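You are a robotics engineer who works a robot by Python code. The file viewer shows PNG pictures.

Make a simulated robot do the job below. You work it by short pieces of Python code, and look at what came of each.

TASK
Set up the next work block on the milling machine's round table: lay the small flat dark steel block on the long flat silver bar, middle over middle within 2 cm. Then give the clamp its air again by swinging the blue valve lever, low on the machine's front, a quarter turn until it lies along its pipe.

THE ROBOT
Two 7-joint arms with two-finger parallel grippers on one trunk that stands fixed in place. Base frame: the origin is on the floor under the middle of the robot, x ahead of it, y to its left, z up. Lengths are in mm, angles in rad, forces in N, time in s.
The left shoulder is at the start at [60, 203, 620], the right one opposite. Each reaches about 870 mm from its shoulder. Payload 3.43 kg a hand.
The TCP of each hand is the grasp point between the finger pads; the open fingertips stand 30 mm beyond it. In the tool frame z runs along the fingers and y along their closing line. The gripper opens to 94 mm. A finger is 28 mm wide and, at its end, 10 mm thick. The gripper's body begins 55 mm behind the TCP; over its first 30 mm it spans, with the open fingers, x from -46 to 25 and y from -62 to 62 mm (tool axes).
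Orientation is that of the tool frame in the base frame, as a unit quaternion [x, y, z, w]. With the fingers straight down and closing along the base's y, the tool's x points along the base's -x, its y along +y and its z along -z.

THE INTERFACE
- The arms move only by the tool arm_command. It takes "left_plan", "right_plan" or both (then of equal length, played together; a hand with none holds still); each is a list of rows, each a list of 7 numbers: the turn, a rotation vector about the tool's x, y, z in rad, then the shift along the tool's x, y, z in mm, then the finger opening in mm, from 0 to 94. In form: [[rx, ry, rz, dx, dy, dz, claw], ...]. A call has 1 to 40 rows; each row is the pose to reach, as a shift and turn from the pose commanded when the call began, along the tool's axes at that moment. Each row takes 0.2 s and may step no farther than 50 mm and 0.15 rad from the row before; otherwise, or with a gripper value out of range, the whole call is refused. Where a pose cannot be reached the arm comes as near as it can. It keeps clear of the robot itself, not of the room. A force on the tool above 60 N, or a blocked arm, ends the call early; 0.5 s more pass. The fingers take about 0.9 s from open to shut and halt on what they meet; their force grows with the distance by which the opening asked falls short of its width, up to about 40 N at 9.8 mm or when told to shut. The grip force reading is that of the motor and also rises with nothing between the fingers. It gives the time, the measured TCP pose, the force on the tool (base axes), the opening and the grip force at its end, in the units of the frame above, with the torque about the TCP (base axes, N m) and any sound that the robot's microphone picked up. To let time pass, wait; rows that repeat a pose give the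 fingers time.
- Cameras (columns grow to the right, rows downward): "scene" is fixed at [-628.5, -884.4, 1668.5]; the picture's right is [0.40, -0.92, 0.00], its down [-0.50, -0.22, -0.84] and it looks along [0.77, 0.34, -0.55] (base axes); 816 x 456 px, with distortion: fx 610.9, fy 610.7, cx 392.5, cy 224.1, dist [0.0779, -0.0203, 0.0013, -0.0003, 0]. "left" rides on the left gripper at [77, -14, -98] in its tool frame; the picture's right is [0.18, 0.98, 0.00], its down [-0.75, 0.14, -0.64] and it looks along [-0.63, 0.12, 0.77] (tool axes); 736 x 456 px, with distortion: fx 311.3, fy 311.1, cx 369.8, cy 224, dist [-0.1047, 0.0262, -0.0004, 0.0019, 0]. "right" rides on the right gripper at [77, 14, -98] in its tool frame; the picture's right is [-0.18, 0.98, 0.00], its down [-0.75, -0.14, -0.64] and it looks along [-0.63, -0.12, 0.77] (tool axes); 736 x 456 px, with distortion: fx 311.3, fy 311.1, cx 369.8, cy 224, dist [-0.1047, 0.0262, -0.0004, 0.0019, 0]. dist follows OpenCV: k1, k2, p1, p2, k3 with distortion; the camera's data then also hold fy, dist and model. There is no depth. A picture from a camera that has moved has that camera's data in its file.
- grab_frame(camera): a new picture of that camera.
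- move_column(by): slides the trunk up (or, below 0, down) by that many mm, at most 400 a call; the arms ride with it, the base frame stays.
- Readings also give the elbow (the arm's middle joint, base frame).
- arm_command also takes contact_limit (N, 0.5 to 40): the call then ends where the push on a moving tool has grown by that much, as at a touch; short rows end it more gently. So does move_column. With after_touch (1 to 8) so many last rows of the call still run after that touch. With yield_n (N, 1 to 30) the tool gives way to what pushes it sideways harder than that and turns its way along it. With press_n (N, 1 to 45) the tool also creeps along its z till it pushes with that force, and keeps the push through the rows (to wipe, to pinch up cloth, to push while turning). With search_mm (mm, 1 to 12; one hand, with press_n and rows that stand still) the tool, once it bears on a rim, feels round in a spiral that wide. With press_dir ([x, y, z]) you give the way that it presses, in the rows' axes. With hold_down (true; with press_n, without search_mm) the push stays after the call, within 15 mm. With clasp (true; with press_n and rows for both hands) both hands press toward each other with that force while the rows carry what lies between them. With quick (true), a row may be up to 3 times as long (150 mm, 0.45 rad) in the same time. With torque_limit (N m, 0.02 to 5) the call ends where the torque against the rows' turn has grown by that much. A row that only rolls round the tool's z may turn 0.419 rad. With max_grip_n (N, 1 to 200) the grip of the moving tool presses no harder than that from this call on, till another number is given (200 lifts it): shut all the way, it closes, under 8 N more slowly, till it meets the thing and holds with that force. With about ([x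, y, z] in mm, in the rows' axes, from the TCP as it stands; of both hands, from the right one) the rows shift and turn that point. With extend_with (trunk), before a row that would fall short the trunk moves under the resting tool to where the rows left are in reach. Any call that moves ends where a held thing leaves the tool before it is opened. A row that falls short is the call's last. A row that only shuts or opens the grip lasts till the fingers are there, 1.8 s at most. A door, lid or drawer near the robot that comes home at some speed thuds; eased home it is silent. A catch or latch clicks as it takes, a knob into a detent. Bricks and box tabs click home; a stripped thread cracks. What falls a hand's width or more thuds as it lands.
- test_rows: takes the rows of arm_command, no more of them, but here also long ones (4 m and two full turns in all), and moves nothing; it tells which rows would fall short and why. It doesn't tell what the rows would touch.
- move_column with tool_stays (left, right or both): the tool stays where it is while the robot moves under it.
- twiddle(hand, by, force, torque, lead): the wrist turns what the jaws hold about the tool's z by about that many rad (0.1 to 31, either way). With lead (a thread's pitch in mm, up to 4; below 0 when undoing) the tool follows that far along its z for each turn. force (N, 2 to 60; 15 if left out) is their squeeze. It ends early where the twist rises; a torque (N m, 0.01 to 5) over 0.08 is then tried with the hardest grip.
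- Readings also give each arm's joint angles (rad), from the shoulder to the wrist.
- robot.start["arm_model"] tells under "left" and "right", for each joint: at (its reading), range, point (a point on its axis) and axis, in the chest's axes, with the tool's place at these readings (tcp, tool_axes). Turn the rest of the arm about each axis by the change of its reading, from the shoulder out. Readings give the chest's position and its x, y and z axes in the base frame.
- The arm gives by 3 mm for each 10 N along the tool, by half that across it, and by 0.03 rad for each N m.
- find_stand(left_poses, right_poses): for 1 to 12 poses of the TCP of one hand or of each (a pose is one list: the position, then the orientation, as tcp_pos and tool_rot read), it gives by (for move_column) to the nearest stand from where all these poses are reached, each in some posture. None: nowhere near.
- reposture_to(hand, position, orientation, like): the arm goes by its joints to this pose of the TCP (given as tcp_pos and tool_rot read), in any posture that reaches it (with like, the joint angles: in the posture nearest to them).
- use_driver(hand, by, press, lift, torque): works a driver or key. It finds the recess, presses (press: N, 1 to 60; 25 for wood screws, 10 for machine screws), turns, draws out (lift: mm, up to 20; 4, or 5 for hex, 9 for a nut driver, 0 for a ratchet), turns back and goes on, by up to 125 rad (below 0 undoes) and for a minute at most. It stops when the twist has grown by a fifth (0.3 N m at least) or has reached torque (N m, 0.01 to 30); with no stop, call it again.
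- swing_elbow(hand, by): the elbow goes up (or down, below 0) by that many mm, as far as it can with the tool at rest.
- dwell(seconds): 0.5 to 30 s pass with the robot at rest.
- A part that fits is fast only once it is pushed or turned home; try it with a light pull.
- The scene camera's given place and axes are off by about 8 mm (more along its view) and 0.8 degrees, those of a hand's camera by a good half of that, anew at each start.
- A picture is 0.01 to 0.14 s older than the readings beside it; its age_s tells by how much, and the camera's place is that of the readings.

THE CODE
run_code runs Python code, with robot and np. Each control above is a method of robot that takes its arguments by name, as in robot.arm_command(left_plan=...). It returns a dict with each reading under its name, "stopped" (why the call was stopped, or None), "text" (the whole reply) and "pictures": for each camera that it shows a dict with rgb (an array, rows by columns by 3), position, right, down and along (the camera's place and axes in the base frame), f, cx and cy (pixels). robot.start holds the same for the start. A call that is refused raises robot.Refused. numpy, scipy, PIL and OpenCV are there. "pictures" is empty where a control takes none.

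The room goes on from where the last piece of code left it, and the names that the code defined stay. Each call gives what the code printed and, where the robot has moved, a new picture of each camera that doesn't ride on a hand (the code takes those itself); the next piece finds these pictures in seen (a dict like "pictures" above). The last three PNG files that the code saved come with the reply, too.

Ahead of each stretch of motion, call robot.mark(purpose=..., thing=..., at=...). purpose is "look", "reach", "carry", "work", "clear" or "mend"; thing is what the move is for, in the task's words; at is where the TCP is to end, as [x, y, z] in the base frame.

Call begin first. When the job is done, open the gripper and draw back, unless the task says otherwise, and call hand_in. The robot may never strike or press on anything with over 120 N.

Request:
begin()

```text
The code runs in /workdir/runs/start0.
t: 0.0
left_tcp_pos: [423.2, 203.0, 896.3]
left_tool_rot: [0.0, 1.0, 0.0, 0.0]
left_wrist_force: [0.2, 0.2, 0.3]
left_moment: [0.02, 0.0, -0.03]
left_finger_gap: 94.0
left_grip_force: 0.1
left_joint angles: [-0.536, 0.208, -0.143, 1.072, -0.321, 1.983, 0.281]
left_elbow: [155.1, 270.7, 943.7]
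right_tcp_pos: [424.3, -202.5, 857.1]
right_tool_rot: [0.0, 1.0, 0.0, -0.001]
right_wrist_force: [0.6, 0.4, 0.8]
right_moment: [0.01, -0.01, 0.01]
right_finger_gap: 93.9
right_grip_force: 0.1
right_joint angles: [-0.197, 0.148, 0.239, 1.278, -0.367, 1.855, 0.358]
right_elbow: [143.8, -297.2, 939.5]
trunk travel left (down, up): [-175.0, 75.0]
chest position: [0.2, 0.3, 618.3]
chest axes: [[1.0, 0.0, -0.0019], [0.0, 1.0, 0.0001], [0.0019, -0.0001, 1.0]]
at 0 s; pictures: scene
```

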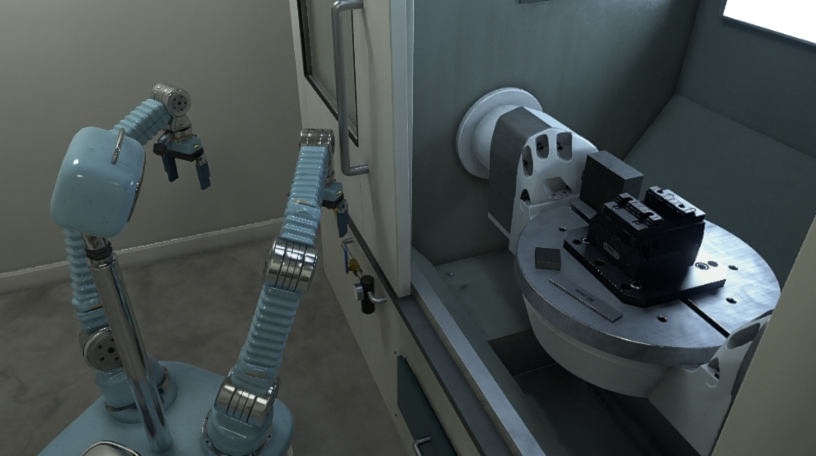

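```python
from PIL import Image
import cv2, json
print(robot.start.keys())
print(robot.start['arm_model'])
def show(p,name,crop=None,s=1):
    im=Image.fromarray(p['rgb'])
    if crop: im=im.crop(crop)
    im=im.resize((int(im.width*s),int(im.height*s)),Image.LANCZOS)
    im.save(name)
S0=robot.start['pictures']['scene']
print({k:v for k,v in S0.items() if k!='rgb'})
L0=robot.grab_frame(camera='left')['pictures']['left']
R0=robot.grab_frame(camera='right')['pictures']['right']
print({k:v for k,v in R0.items() if k!='rgb'})
show(S0,'s.png',s=2);show(L0,'l.png',s=1.5);show(R0,'r.png',s=1.5)
```

```text
dict_keys(['stopped', 'text', 't', 'left_tcp_pos', 'left_tool_rot', 'left_wrist_force', 'left_moment', 'left_finger_gap', 'left_grip_force', 'left_joint angles', 'left_elbow', 'right_tcp_pos', 'right_tool_rot', 'right_wrist_force', 'right_moment', 'right_finger_gap', 'right_grip_force', 'right_joint angles', 'right_elbow', 'trunk travel left (down, up)', 'chest position', 'chest axes', 'pictures', 'arm_model'])
{'left': {'at': [-0.53617, 0.20804, -0.14347, 1.07093, -0.32079, 1.98234, 0.2817], 'range': [[-2.25147, 2.25147], [-1.46608, 2.05949], [-2.56563, 2.56563], [0.03491, 2.56563], [-2.86234, 2.86234], [-2.00713, 2.00713], [-3.00197, 3.00197]], 'point': [[59.1, 147.4, -150.9], [58.8, 202.9, 1.2], [76.9, 227.2, 99.6], [152.2, 268.7, 326.8], [231.1, 257.8, 399.4], [420.5, 202.9, 486.2], [420.7, 202.9, 416.2]], 'axis': [[-0.0018, 0.343, 0.9394], [0.5114, 0.8076, -0.2939], [-0.1758, -0.2364, -0.9556], [0.3859, 0.8765, -0.2878], [-0.8791, 0.2548, -0.4028], [0.278, 0.9606, 0.0008], [-0.0032, 0.0001, 1.0]], 'slides': [False, False, False, False, False, False, False], 'tcp': [421.1, 202.9, 281.2], 'tool_axes': [[-1.0, 0.0, -0.0032], [0.0, 1.0, -0.0001], [0.0032, -0.0001, -1.0]]},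 'right': {'at': [-0.19792, 0.14765, 0.23946, 1.27793, -0.36617, 1.85476, 0.35744], 'range': [[-2.25147, 2.25147], [-1.46608, 2.05949], [-2.56563, 2.56563], [0.03491, 2.56563], [-2.86234, 2.86234], [-2.00713, 2.00713], [-3.00197, 3.00197]], 'point': [[59.1, -147.3, -150.9], [58.8, -202.8, 1.2], [73.5, -234.9, 97.9], [140.4, -293.6, 324.0], [227.0, -275.1, 385.4], [420.5, -202.8, 446.3], [420.7, -202.8, 376.3]], 'axis': [[0.0018, 0.3428, -0.9394], [-0.1973, 0.9211, 0.3357], [0.1424, -0.3119, 0.9394], [-0.4217, 0.8395, 0.3427], [0.8985, 0.3359, 0.2827], [-0.3499, 0.9368, -0.0009], [0.0028, 0.0001, -1.0]], 'slides': [False, False, False, False, False, False, False], 'tcp': [421.1, -202.7, 241.3], 'tool_axes': [[-1.0, 0.0, -0.0028], [0.0, 1.0, 0.0001], [0.0028, 0.0001, -1.0]]}}
{'position': array([-628.5, -884.4, 1668.5]), 'right': array([ 0.4025, -0.9154,  0.    ]), 'down': array([-0.5023, -0.2209, -0.836 ]), 'along': array([ 0.7653,  0.3365, -0.5487]), 'f': 610.9, 'cx': 392.5, 'cy': 224.1, 'fy': 610.7, 'dist': array([ 0.0779, -0.0203,  0.0013, -0.0003,  0.    ]), 'model': 'radial', 'age_s': 0.096}
{'position': array([ 347.1, -189.3,  954. ]), 'right': array([1.835e-01, 9.830e-01, 2.000e-04]), 'down': array([ 0.7543, -0.1409,  0.6412]), 'along': array([ 0.6304, -0.1174, -0.7673]), 'f': 311.3, 'cx': 369.8, 'cy': 224.0, 'fy': 311.1, 'dist': array([-0.1047,  0.0262, -0.0004,  0.0019,  0.    ]), 'model': 'radial', 'age_s': 0.055}
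at 0 s; pictures: s.png, l.png, r.png
```

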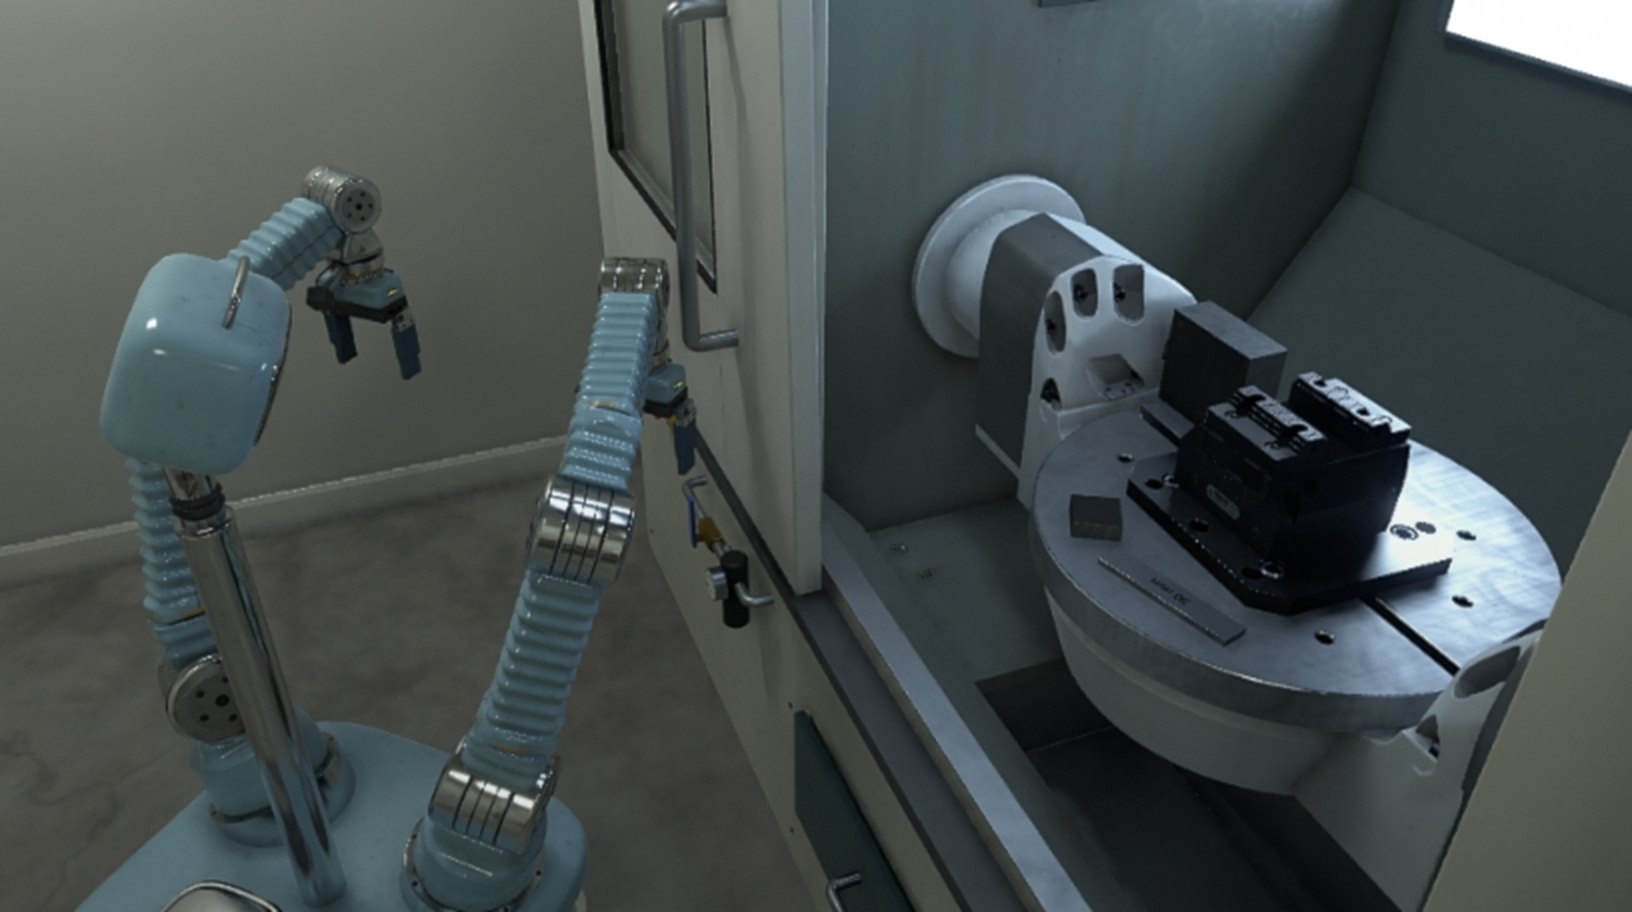

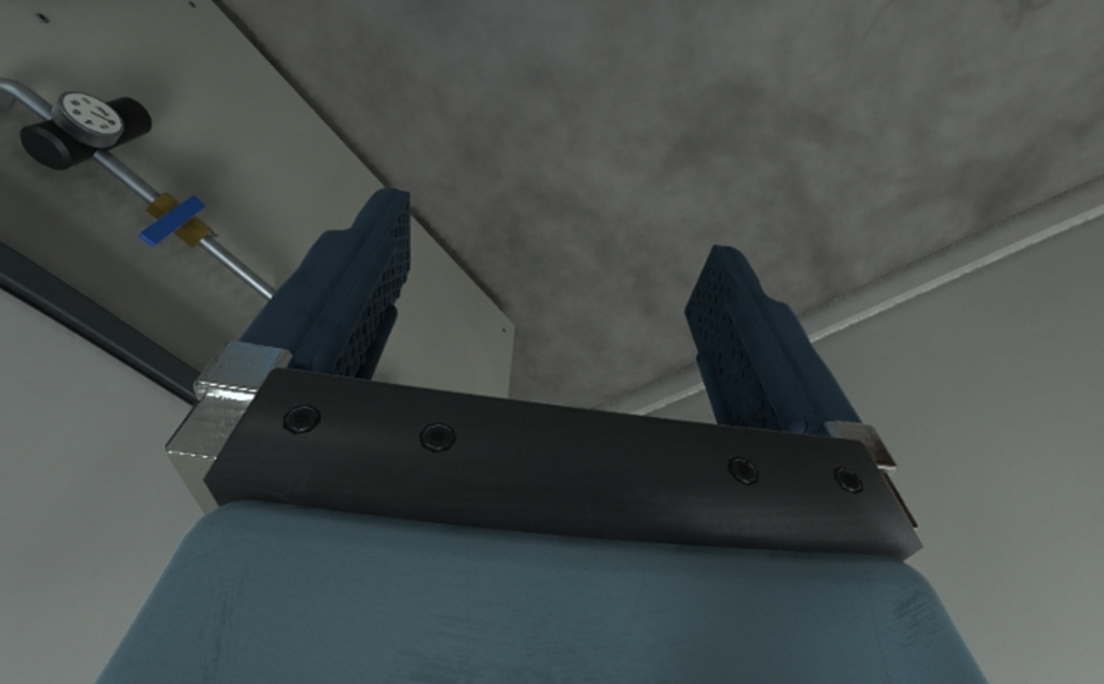

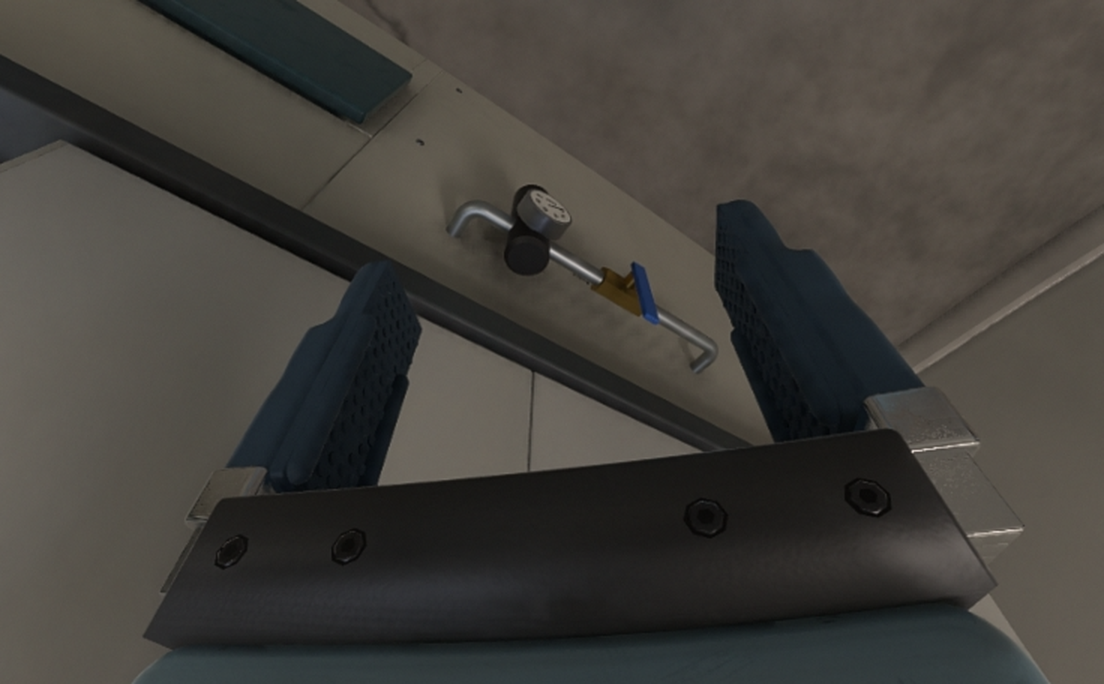

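```python
from PIL import ImageDraw
def ray(p,u,v):
    K=np.array([[p['f'],0,p['cx']],[0,p.get('fy',p['f']),p['cy']],[0,0,1.]])
    x,y=cv2.undistortPointsIter(np.array([[[u,v]]],float),K,np.array(p['dist'],float),None,None,(3,100,1e-9))[0,0]
    d=x*np.array(p['right'])+y*np.array(p['down'])+np.array(p['along'])
    return np.array(p['position'],float),d/np.linalg.norm(d)
def proj(p,P):
    P=np.atleast_2d(np.array(P,float))-np.array(p['position'])
    C=np.c_[P@p['right'],P@p['down'],P@p['along']]
    K=np.array([[p['f'],0,p['cx']],[0,p.get('fy',p['f']),p['cy']],[0,0,1.]])
    return cv2.projectPoints(C,np.zeros(3),np.zeros(3),K,np.array(p['dist'],float))[0].reshape(-1,2)
def tri(obs):
    A=np.zeros((3,3));b=np.zeros(3);rs=[ray(*o) for o in obs]
    for o,d in rs:
        M=np.eye(3)-np.outer(d,d);A+=M;b+=M@o
    P=np.linalg.solve(A,b)
    return P,[float(np.linalg.norm(np.cross(P-o,d))) for o,d in rs]
def onz(p,u,v,z):
    o,d=ray(p,u,v);return o+d*(z-o[2])/d[2]
def zoom(p,name,crop,s,step=10,gamma=1.0):
    a=p['rgb'].astype(float)/255
    a=(a**gamma*255).astype(np.uint8)
    im=Image.fromarray(a).crop(crop);im=im.resize((int(im.width*s),int(im.height*s)),Image.BICUBIC)
    d=ImageDraw.Draw(im)
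    for u in range((crop[0]//step+1)*step,crop[2],step):
        x=(u-crop[0]+.5)*s;d.line([(x,0),(x,8)],fill='yellow');d.text((x+2,8),str(u),fill='yellow')
    for v in range((crop[1]//step+1)*step,crop[3],step):
        y=(v-crop[1]+.5)*s;d.line([(0,y),(8,y)],fill='yellow');d.text((10,y-5),str(v),fill='yellow')
    im.save(name);return im
np.set_printoptions(precision=1,suppress=True)
zoom(S0,'s.png',(325,225,405,325),10,gamma=.7)
zoom(L0,'l.png',(0,40,200,210),6,gamma=.7)
zoom(R0,'r.png',(285,110,495,260),6,gamma=.7)
```

```text
at 0 s; pictures: s.png, l.png, r.png
```

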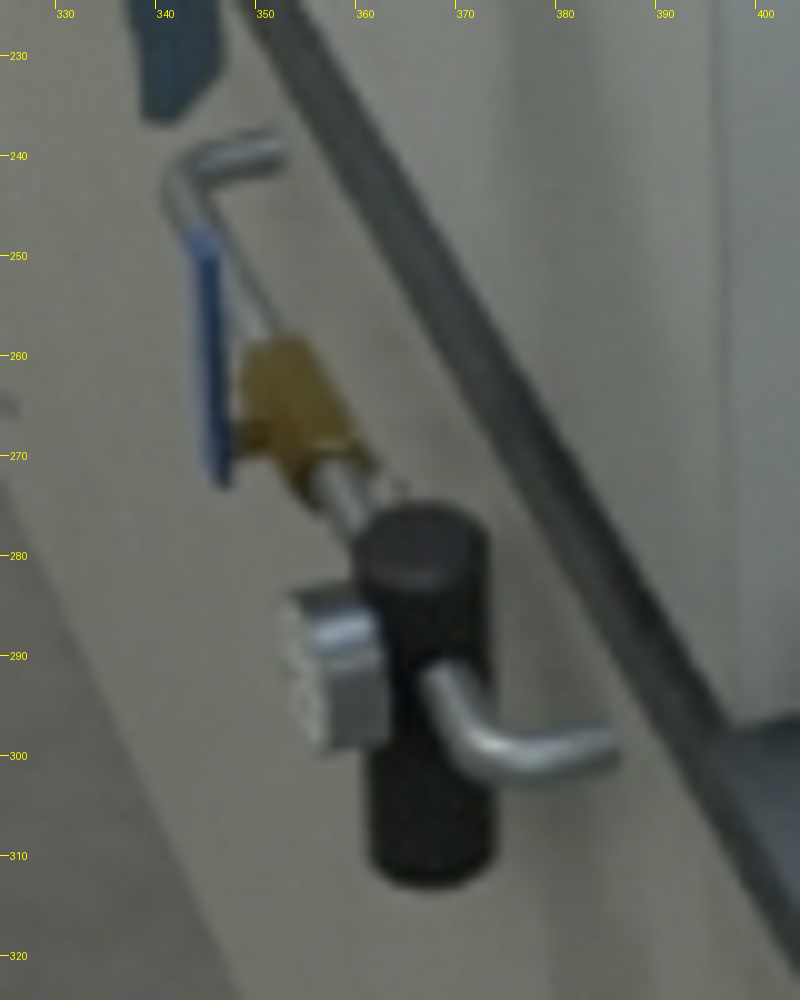

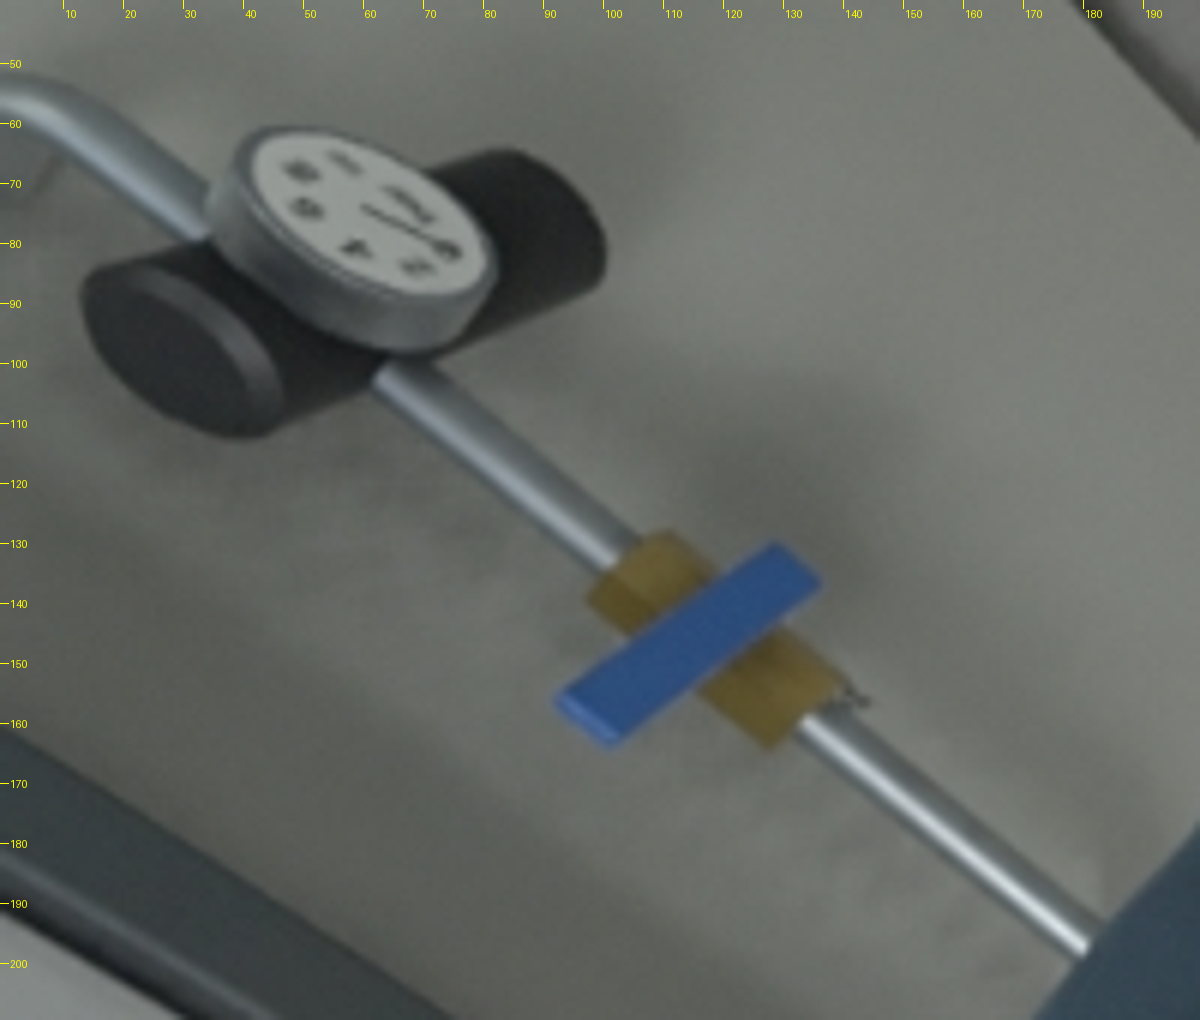

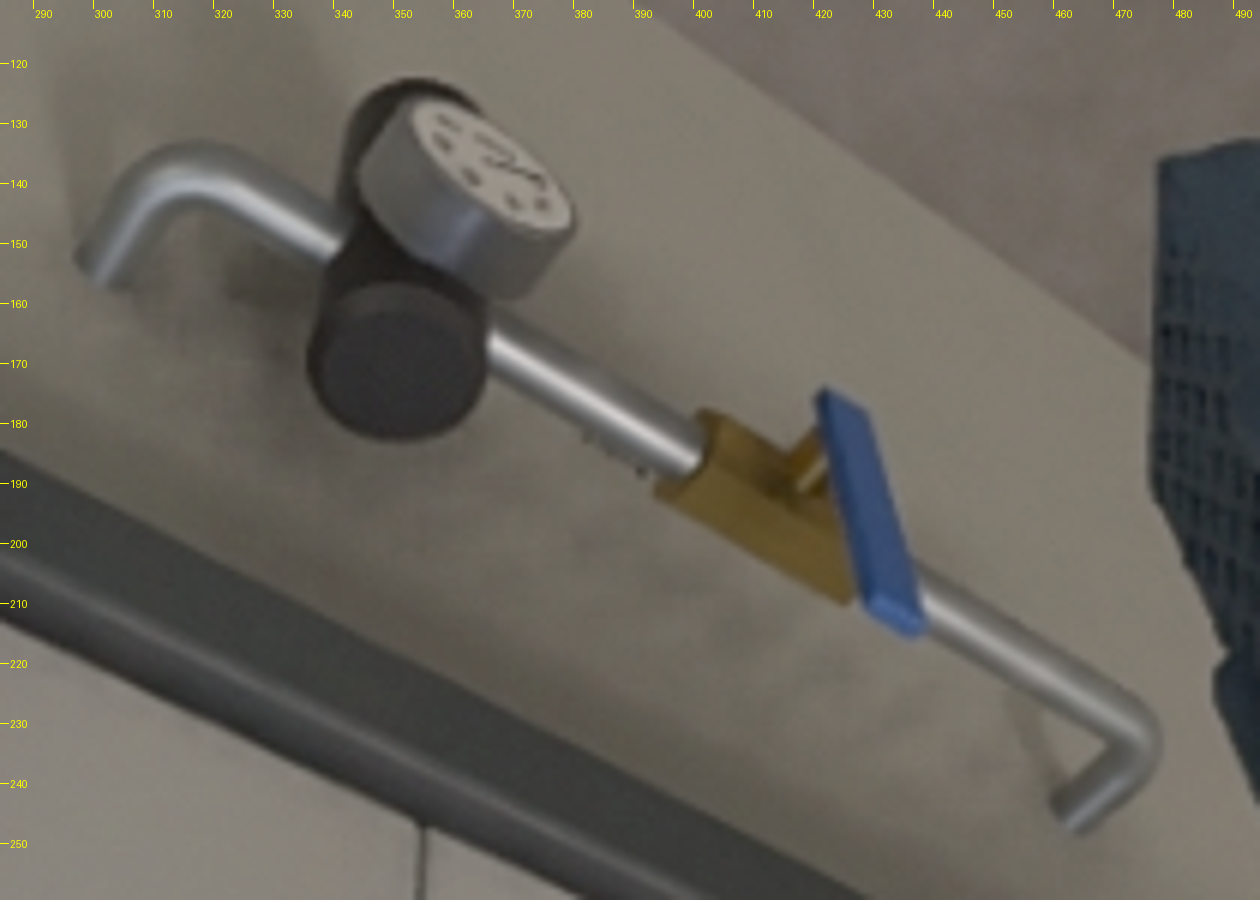

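```python
pts={
'lever_top':[(S0,344.6,248.3),(L0,96.7,159.8),(R0,433.4,212.3)],
'lever_bot':[(S0,346.2,272.3),(L0,132.6,133.0),(R0,425.3,176)],
'gauge':[(S0,355,291.8),(L0,61.5,75),(R0,366.5,136.7)],
'regtop':[(S0,366.3,278.3),(L0,27.5,99),(R0,350.7,171.7)],
'pipeR_wall':[(S0,386,299),(R0,300,155)],
'pipeL_wall':[(S0,352.5,239.3),(R0,462,246)],
'body_near':[(S0,358,272.5),(L0,104,133),(R0,398.5,185)],
}
for k,o in pts.items():
    print(k,*tri(o))
    if len(o)==3: print('    LR',*tri(o[1:]))
zoom(S0,'s.png',(500,190,680,350),7,gamma=.7)
zoom(S0,'l.png',(280,0,816,456),2.6,step=50,gamma=.6)
```

```text
lever_top [ 620.5 -163.9  626.3] [23.30932534169739, 12.914500805846224, 13.746400516186053]
    LR [ 604.3 -152.8  631.5] [2.6472909742808084, 2.6472909742807804]
lever_bot [ 618.2 -163.   539.1] [25.9488553556742, 13.405355926402727, 15.014439240938797]
    LR [ 602.1 -151.3  545.4] [2.1770369533210188, 2.177036953321068]
gauge [ 532.2 -237.2  553.3] [25.616193201184544, 13.172017451293291, 13.6144289508337]
    LR [ 520.1 -226.3  554.7] [1.5952872435886727, 1.595287243588605]
regtop [ 559.3 -263.8  591.1] [22.822803179747556, 12.623268459731491, 12.176176689967459]
    LR [ 546.3 -252.3  594.6] [2.364249253332888, 2.364249253332733]
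pipeR_wall [ 545.1 -335.1  557.2] [16.520165508621954, 16.52016550862221]
pipeL_wall [821.4 -91.7 512.6] [16.72050756023753, 16.72050756023749]
body_near [ 619.6 -204.6  549.8] [24.270388238490725, 13.231493774005623, 13.36658549156944]
    LR [ 604.3 -193.3  554.9] [2.424366389597143, 2.4243663895970013]
at 0 s; pictures: s.png, l.png
```

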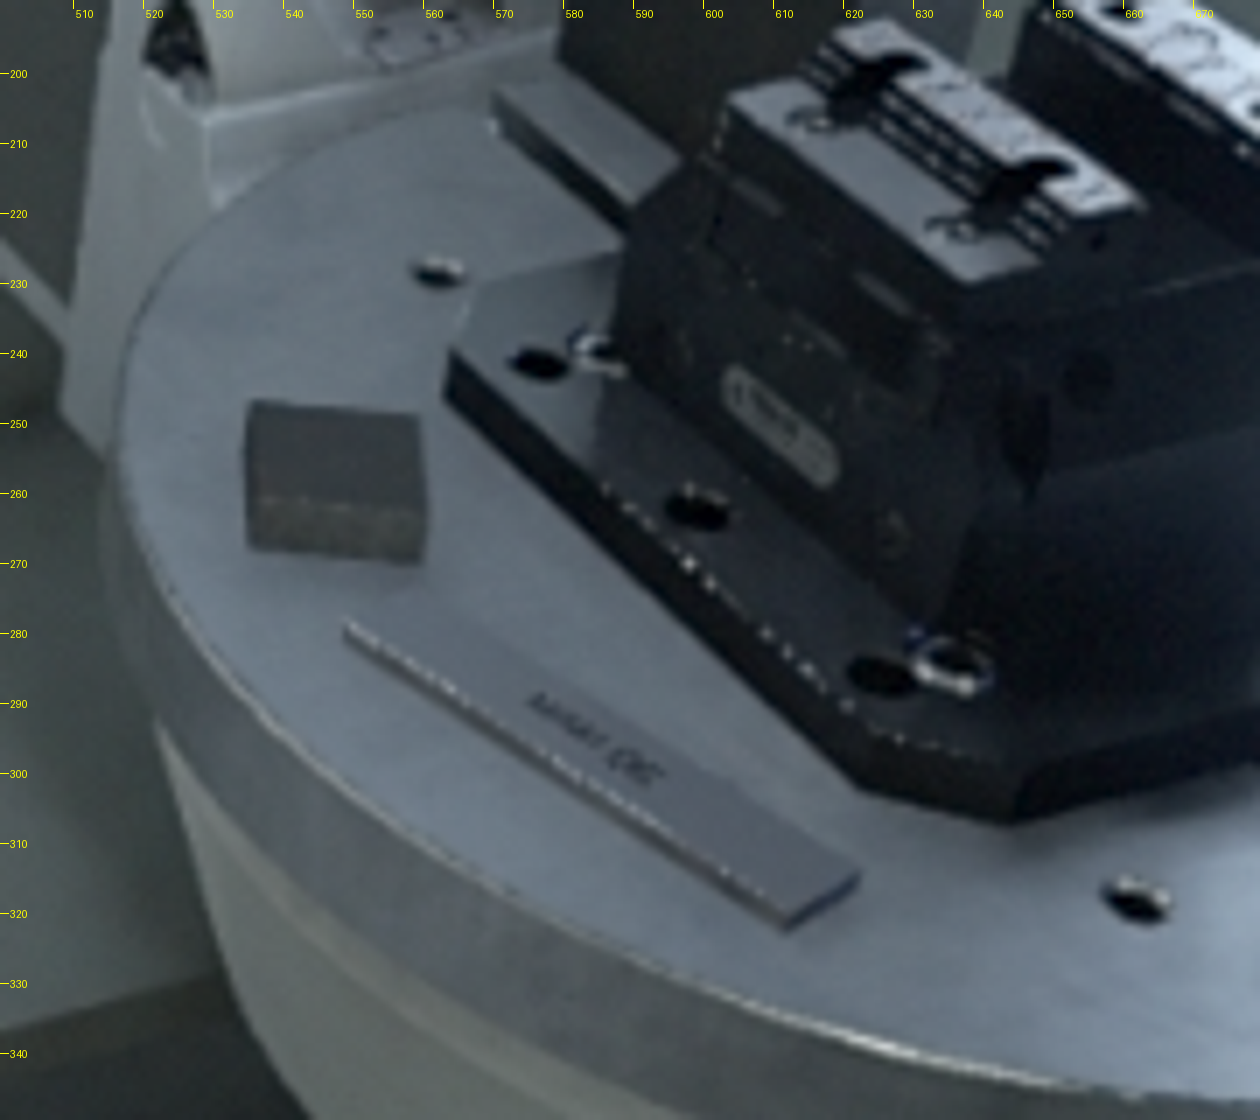

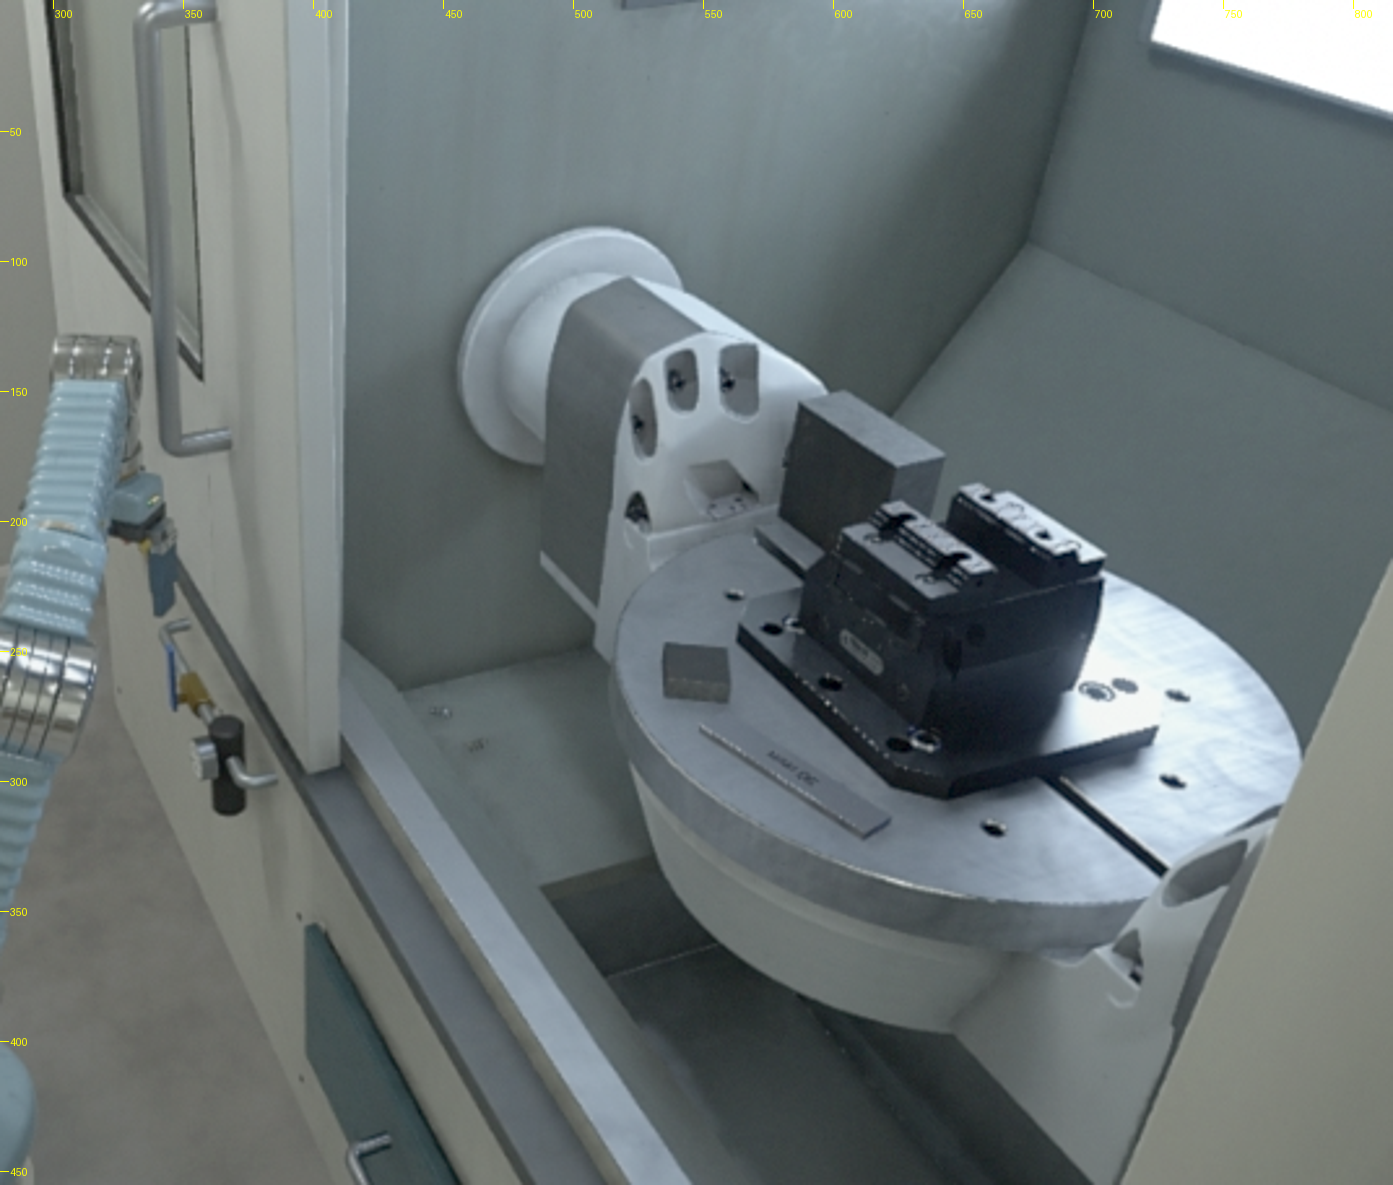

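```python
for n,P in {'Ltip+':[423.2,255,866.3],'Ltip-':[423.2,151,866.3],'Rtip-':[424.3,-254.5,827.1],'Rtip+':[424.3,-150.5,827.1],'Lwrist':[421.6,203,1103],'Rwrist':[422,-202.5,1063],'Relb':[143.8,-297.2,939.5],'Rsh':[59,-202.5,619.5],'Lsh':[59,203,619.5]}.items():
    print(n,proj(S0,P))
zoom(S0,'s.png',(135,70,235,200),9,gamma=.7)
zoom(S0,'l.png',(255,115,375,305),6,gamma=.7)
zoom(S0,'r.png',(60,300,310,456),5,gamma=.7)
```

```text
Ltip+ [[157.4 182.8]]
Ltip- [[189.7 190.8]]
Rtip- [[329.3 238.8]]
Rtip+ [[292.2 229.2]]
Lwrist [[152.8 100.9]]
Rwrist [[302.2 147. ]]
Relb [[275.6 271.5]]
Rsh [[231.1 401.1]]
Lsh [[ 87.  348.1]]
at 0 s; pictures: s.png, l.png, r.png
```

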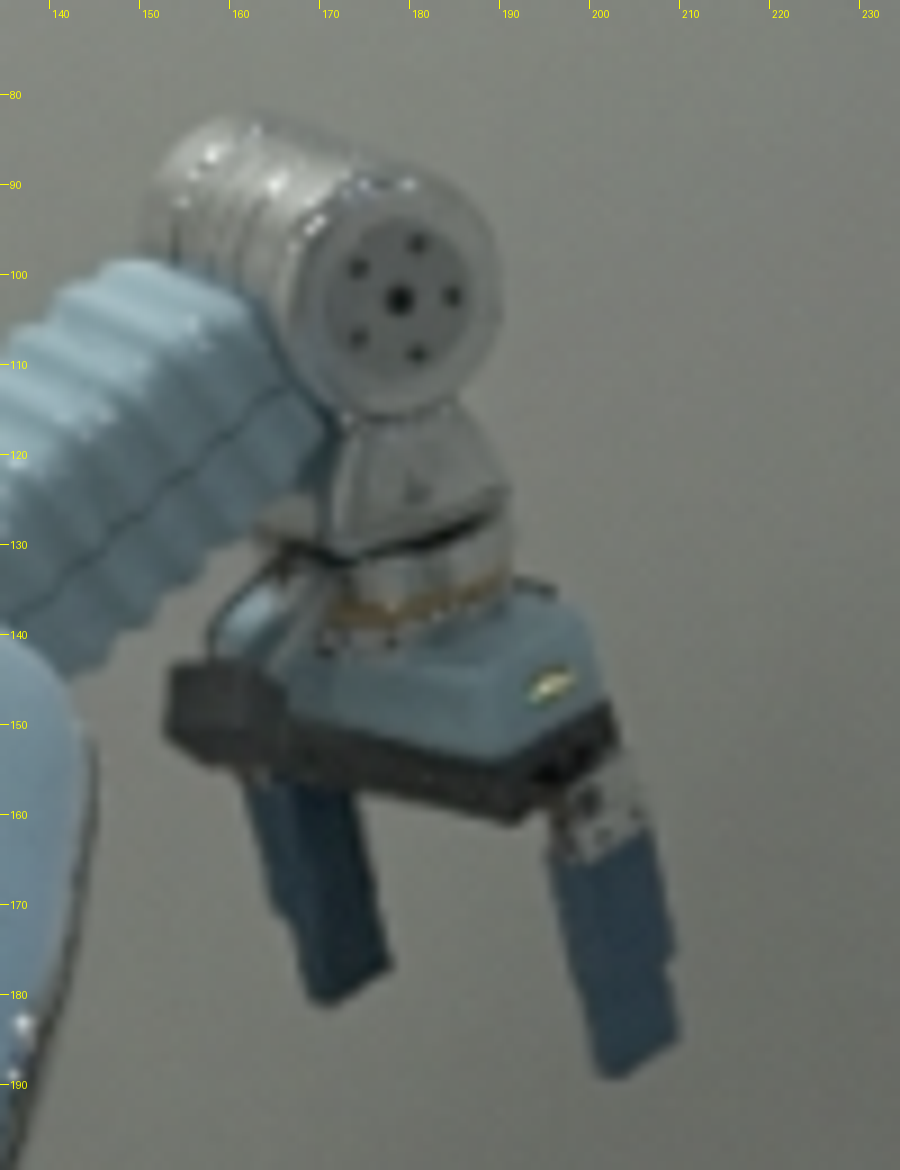

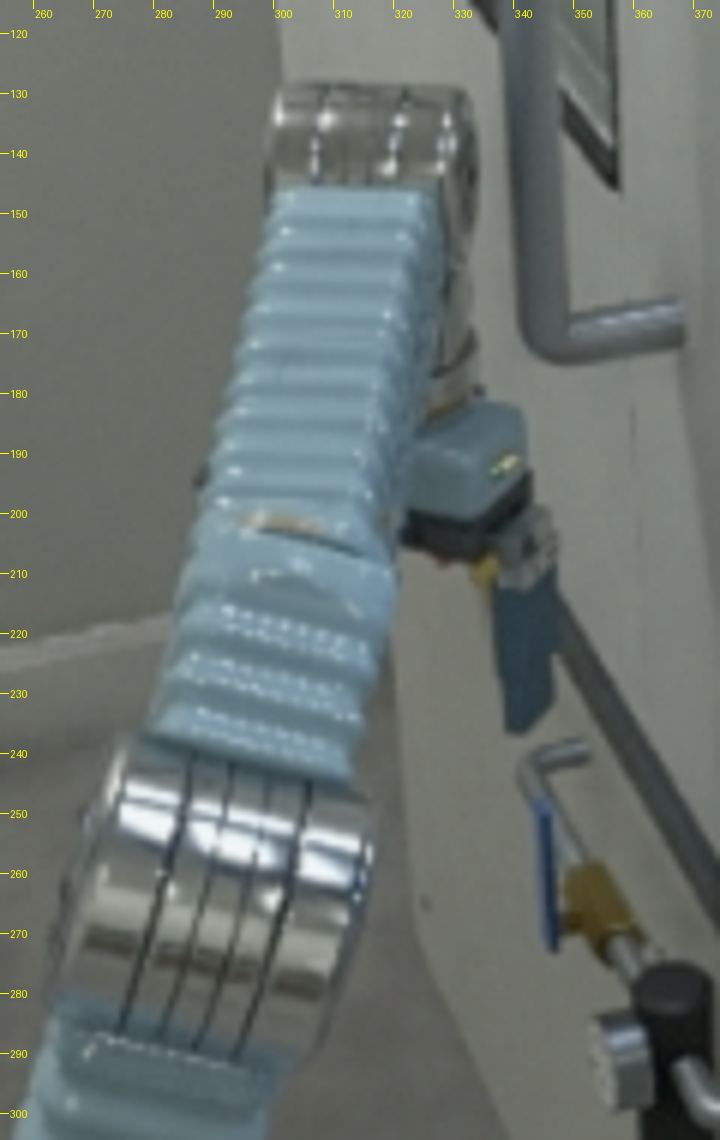

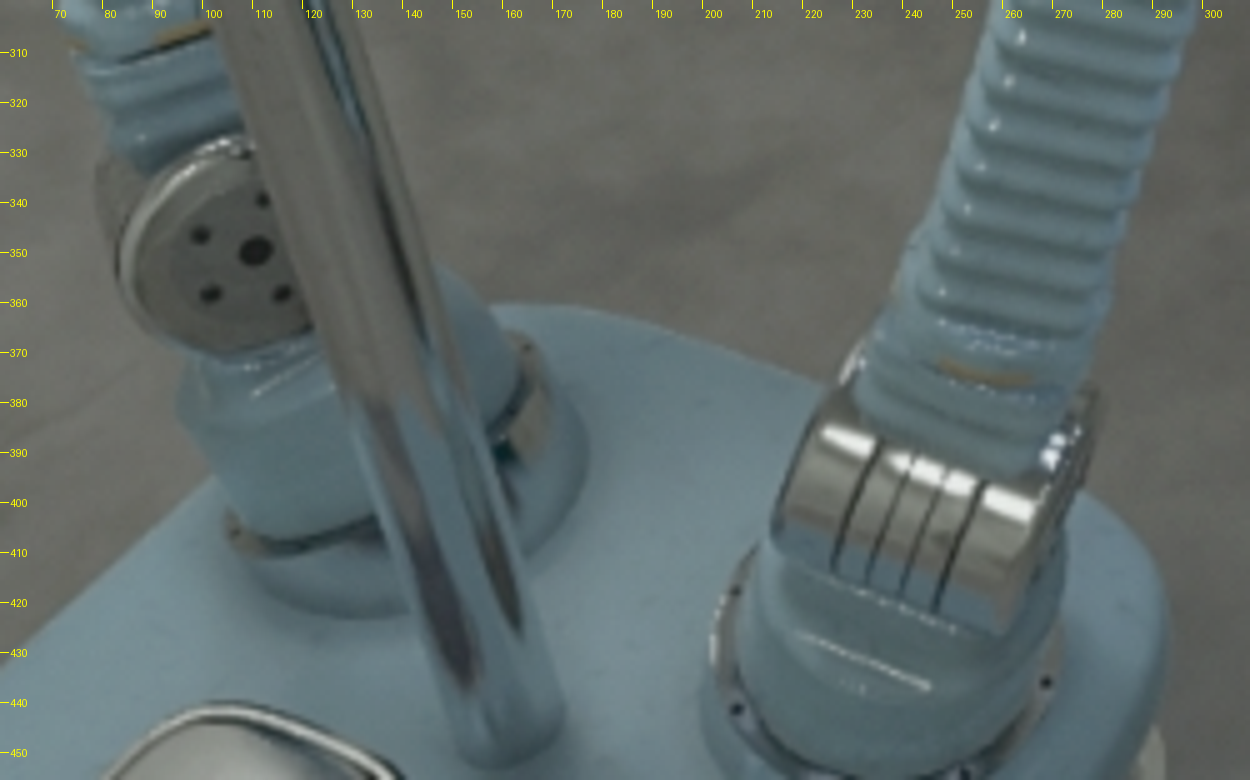

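```python
from scipy.spatial.transform import Rotation as Rot, Slerp
from scipy.optimize import least_squares
def corr(p,c):
    A=np.c_[p['right'],p['down'],p['along']]
    B=A@Rot.from_rotvec(c[:3]).as_matrix()
    q=dict(p);q['right'],q['down'],q['along']=B.T;q['position']=np.array(p['position'])+A@c[3:6]
    return q
known=[([423.2,255,866.3],(173.3,178.8),.7),([423.2,151,866.3],(205.3,186.8),.7),([424.3,-254.5,827.1],(342.8,233.8),.7),([422.6,203,1101.5],(170,99.5),1),([423.5,-202.5,1062],(316,143),1.5),([143.8,-297.2,939.5],(289.5,267),2),([59,-202.5,619.5],(246,396.5),2),([59,203,619.5],(103,346),2)]
def camof(p): return 0 if p['f']>600 else (1 if p.get('cam')=='left' else 2)
L0['cam']='left';R0['cam']='right'
def bundle(pts,known,extra=None):
    names=list(pts)
    x0=np.r_[np.zeros(18),np.concatenate([tri(pts[n])[0] for n in names])]
    def res(x):
        C=x[:18].reshape(3,6);r=[]
        r+=list(C[0,:3]/.012)+list(C[0,3:]/np.array([6,6,12]))
        for i in(1,2): r+=list(C[i,:3]/.006)+list(C[i,3:]/3.5)
        s=corr(S0,C[0])
        for P,uv,sg in known: r+=list((proj(s,P)[0]-uv)/sg)
        for i,n in enumerate(names):
            for p,u,v in pts[n]:
                r+=list((proj(corr(p,C[camof(p)]),x[18+3*i:21+3*i])[0]-(u,v))/.8)
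        if extra: r+=extra(C,dict(zip(names,x[18:].reshape(-1,3))))
        return np.array(r)
    o=least_squares(res,x0,x_scale=np.r_[np.tile([.01]*3+[5]*3,3),np.ones(len(x0)-18)*5])
    return o.x[:18].reshape(3,6),dict(zip(names,o.x[18:].reshape(-1,3))),o
C,PP,o=bundle(pts,known)
print(np.degrees(C[:,:3]).round(2).tolist(),C[:,3:],o.cost);print(o.fun)
for k in PP:print(k,PP[k])
S=corr(S0,C[0]);Lc=corr(L0,C[1]);Rc=corr(R0,C[2])
# sill direction
for a,b in [((397,297),(486,455)),((411,281),(525,455)),((411,258),(546,455))]:
    A=onz(S,*a,700);B=onz(S,*b,700);print(A,B,np.degrees(np.arctan2(*(A-B)[1::-1])))
for z in (700,750,800,850,900):
    blk=[onz(S,*uv,z+20) for uv in [(535.5,246.7),(559.3,249),(560.3,262.5),(534.8,260.5)]]
    bar=[onz(S,*uv,z+5) for uv in [(548.7,278.3),(611.8,320.5),(622.3,313.5)]]
    rim=np.array([onz(S,*uv,z) for uv in [(517,250),(525,224),(550,208),(530,287),(560,311),(600,331),(650,344),(700,346),(779,290),(750,245),(720,226)]])
    A=np.c_[2*rim[:,:2],np.ones(len(rim))];s=np.linalg.lstsq(A,(rim[:,:2]**2).sum(1),rcond=None)[0]
    print(z,'blk',np.mean(blk,0),[round(np.linalg.norm(blk[i]-blk[i-1]),1) for i in range(4)],'bar',(bar[0]+bar[2])/2,np.linalg.norm(bar[0]-bar[1]).round(1),np.linalg.norm(bar[2]-bar[1]).round(1),'table',s[:2],np.sqrt(s[2]+s[0]**2+s[1]**2).round(1))
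print([np.degrees(np.arctan2(*(blk[i]-blk[i-1])[1::-1])) for i in range(4)],np.degrees(np.arctan2(*(bar[0]-bar[1])[1::-1])))
```

```text
[[-0.32, -1.2, 0.06], [-0.07, -0.18, -0.13], [0.06, 0.07, -0.02]] [[-1.5  2.1 -3.2]
 [-1.3  1.7 -1.4]
 [ 1.3 -1.   1. ]] 8.146626486994382
[-0.5 -1.7  0.1 -0.3  0.4 -0.3 -0.2 -0.5 -0.4 -0.4  0.5 -0.4  0.2  0.2
 -0.1  0.4 -0.3  0.3 -0.1  0.5 -0.4  0.4  0.3  0.9 -1.  -1.1  0.3  0.1
  0.3 -0.2  0.3 -0.7  1.2 -1.9  0.2  0.3 -0.1  0.2  0.2 -0.2 -0.5 -0.
  0.1 -0.  -0.3  0.2 -0.4  0.5 -0.  -0.2  0.   0.5  0.1 -0.1 -0.   0.1
 -0.  -0.2  0.3 -0.3  0.1 -0.2  0.2 -0.3  0.  -0.2  0.1  0.1 -0.1  0.
  0.1 -0. ]
lever_top [ 601.1 -151.7  637.7]
lever_bot [ 599.3 -150.7  552.3]
gauge [ 517.7 -223.8  563.5]
regtop [ 543.2 -249.1  602.7]
pipeR_wall [ 524.6 -318.2  566.5]
pipeL_wall [743.9 -98.  564.3]
body_near [ 600.7 -191.4  562.9]
[ 401.  -407.9  700. ] [  69.7 -734.3  700. ] 44.58280075751373
[ 471.2 -414.7  700. ] [  99.2 -797.9  700. ] 45.85336014081165
[ 559.6 -376.7  700. ] [ 115. -832.  700.] 45.6862245684518
700 blk [ 691.3 -703.4  720. ] [np.float64(61.6), np.float64(60.5), np.float64(59.1), np.float64(62.9)] bar [ 584.9 -816.1  705. ] 187.6 38.5 table [ 789.5 -916.7] 310.8
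750 blk [ 621.5 -713.   770. ] [np.float64(58.3), np.float64(57.3), np.float64(56.0), np.float64(59.6)] bar [ 521.8 -819.6  755. ] 177.9 36.5 table [ 716.1 -915.1] 294.7
800 blk [ 551.7 -722.5  820. ] [np.float64(55.1), np.float64(54.1), np.float64(52.9), np.float64(56.3)] bar [ 458.6 -823.2  805. ] 168.2 34.5 table [ 642.6 -913.4] 278.7
850 blk [ 481.9 -732.   870. ] [np.float64(51.9), np.float64(50.9), np.float64(49.7), np.float64(53.0)] bar [ 395.4 -826.7  855. ] 158.4 32.5 table [ 569.2 -911.7] 262.6
900 blk [ 412.1 -741.6  920. ] [np.float64(48.6), np.float64(47.7), np.float64(46.6), np.float64(49.6)] bar [ 332.2 -830.3  905. ] 148.7 30.5 table [ 495.8 -910.1] 246.6
[np.float64(12.044672893311201), np.float64(-75.87908721288305), np.float64(-165.7342868882081), np.float64(106.36110117289937)] 60.02990187162662
at 0 s; pictures: none, as the robot has not moved
```

```python
U=np.array([1,1,0])/2**.5;N=np.array([1,-1,0])/2**.5;Z=np.array([0,0,1.])
def m(P): P=np.array(P);return np.array([P@U,P@N,P[2]])
def b(u,n,z): return U*u+N*n+Z*z
def onn(p,u,v,n):
    o,d=ray(p,u,v);return o+d*(n-o@N)/(d@N)
for k in PP:print(k,m(PP[k]))
P,e=tri([(S,397.5,297),(Rc,42,93.5)]);print('door corner',m(P),e)
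nd=m(P)[1]
print('handle foot',m(onn(S,368,168,nd)),m(onn(S,362,4,nd)))
o,d=ray(S,345,168);uh=m(onn(S,368,168,nd))[0];print('handle bar',m(o+d*(uh-o@U)/(d@U)))
for n in (570,595,620,650): print(n,'right jamb',m(onn(S,815,216,n)),m(onn(S,713,455,n)),'left',m(onn(S,411,281,n)))
zoom(R0,'r.png',(0,0,400,330),3,step=20,gamma=.6)
zoom(S0,'s.png',(380,0,816,456),3,step=20,gamma=.5)
```

```text
lever_top [317.8 532.3 637.7]
lever_bot [317.2 530.3 552.3]
gauge [207.8 524.3 563.5]
regtop [208.  560.2 602.7]
pipeR_wall [146.  595.9 566.5]
pipeL_wall [456.7 595.3 564.3]
body_near [289.4 560.1 562.9]
door corner [-49.  557.1 739.9] [0.27065940812238376, 0.2706594081223807]
handle foot [142.7 557.1 983.3] [ 138.5  557.1 1354.9]
handle bar [142.7 501.4 994.3]
570 right jamb [-833.8  570.  1432.7] [-834.7  570.  1174.9] left [-100.   570.   821.8]
595 right jamb [-818.6  595.  1417.6] [-819.5  595.  1143.4] left [-37.9 595.  767.8]
620 right jamb [-803.3  620.  1402.6] [-804.4  620.  1111.9] left [ 24.1 620.  713.8]
650 right jamb [-785.   650.  1384.6] [-786.1  650.  1074.1] left [ 98.6 650.  649. ]
at 0 s; pictures: r.png, s.png
```

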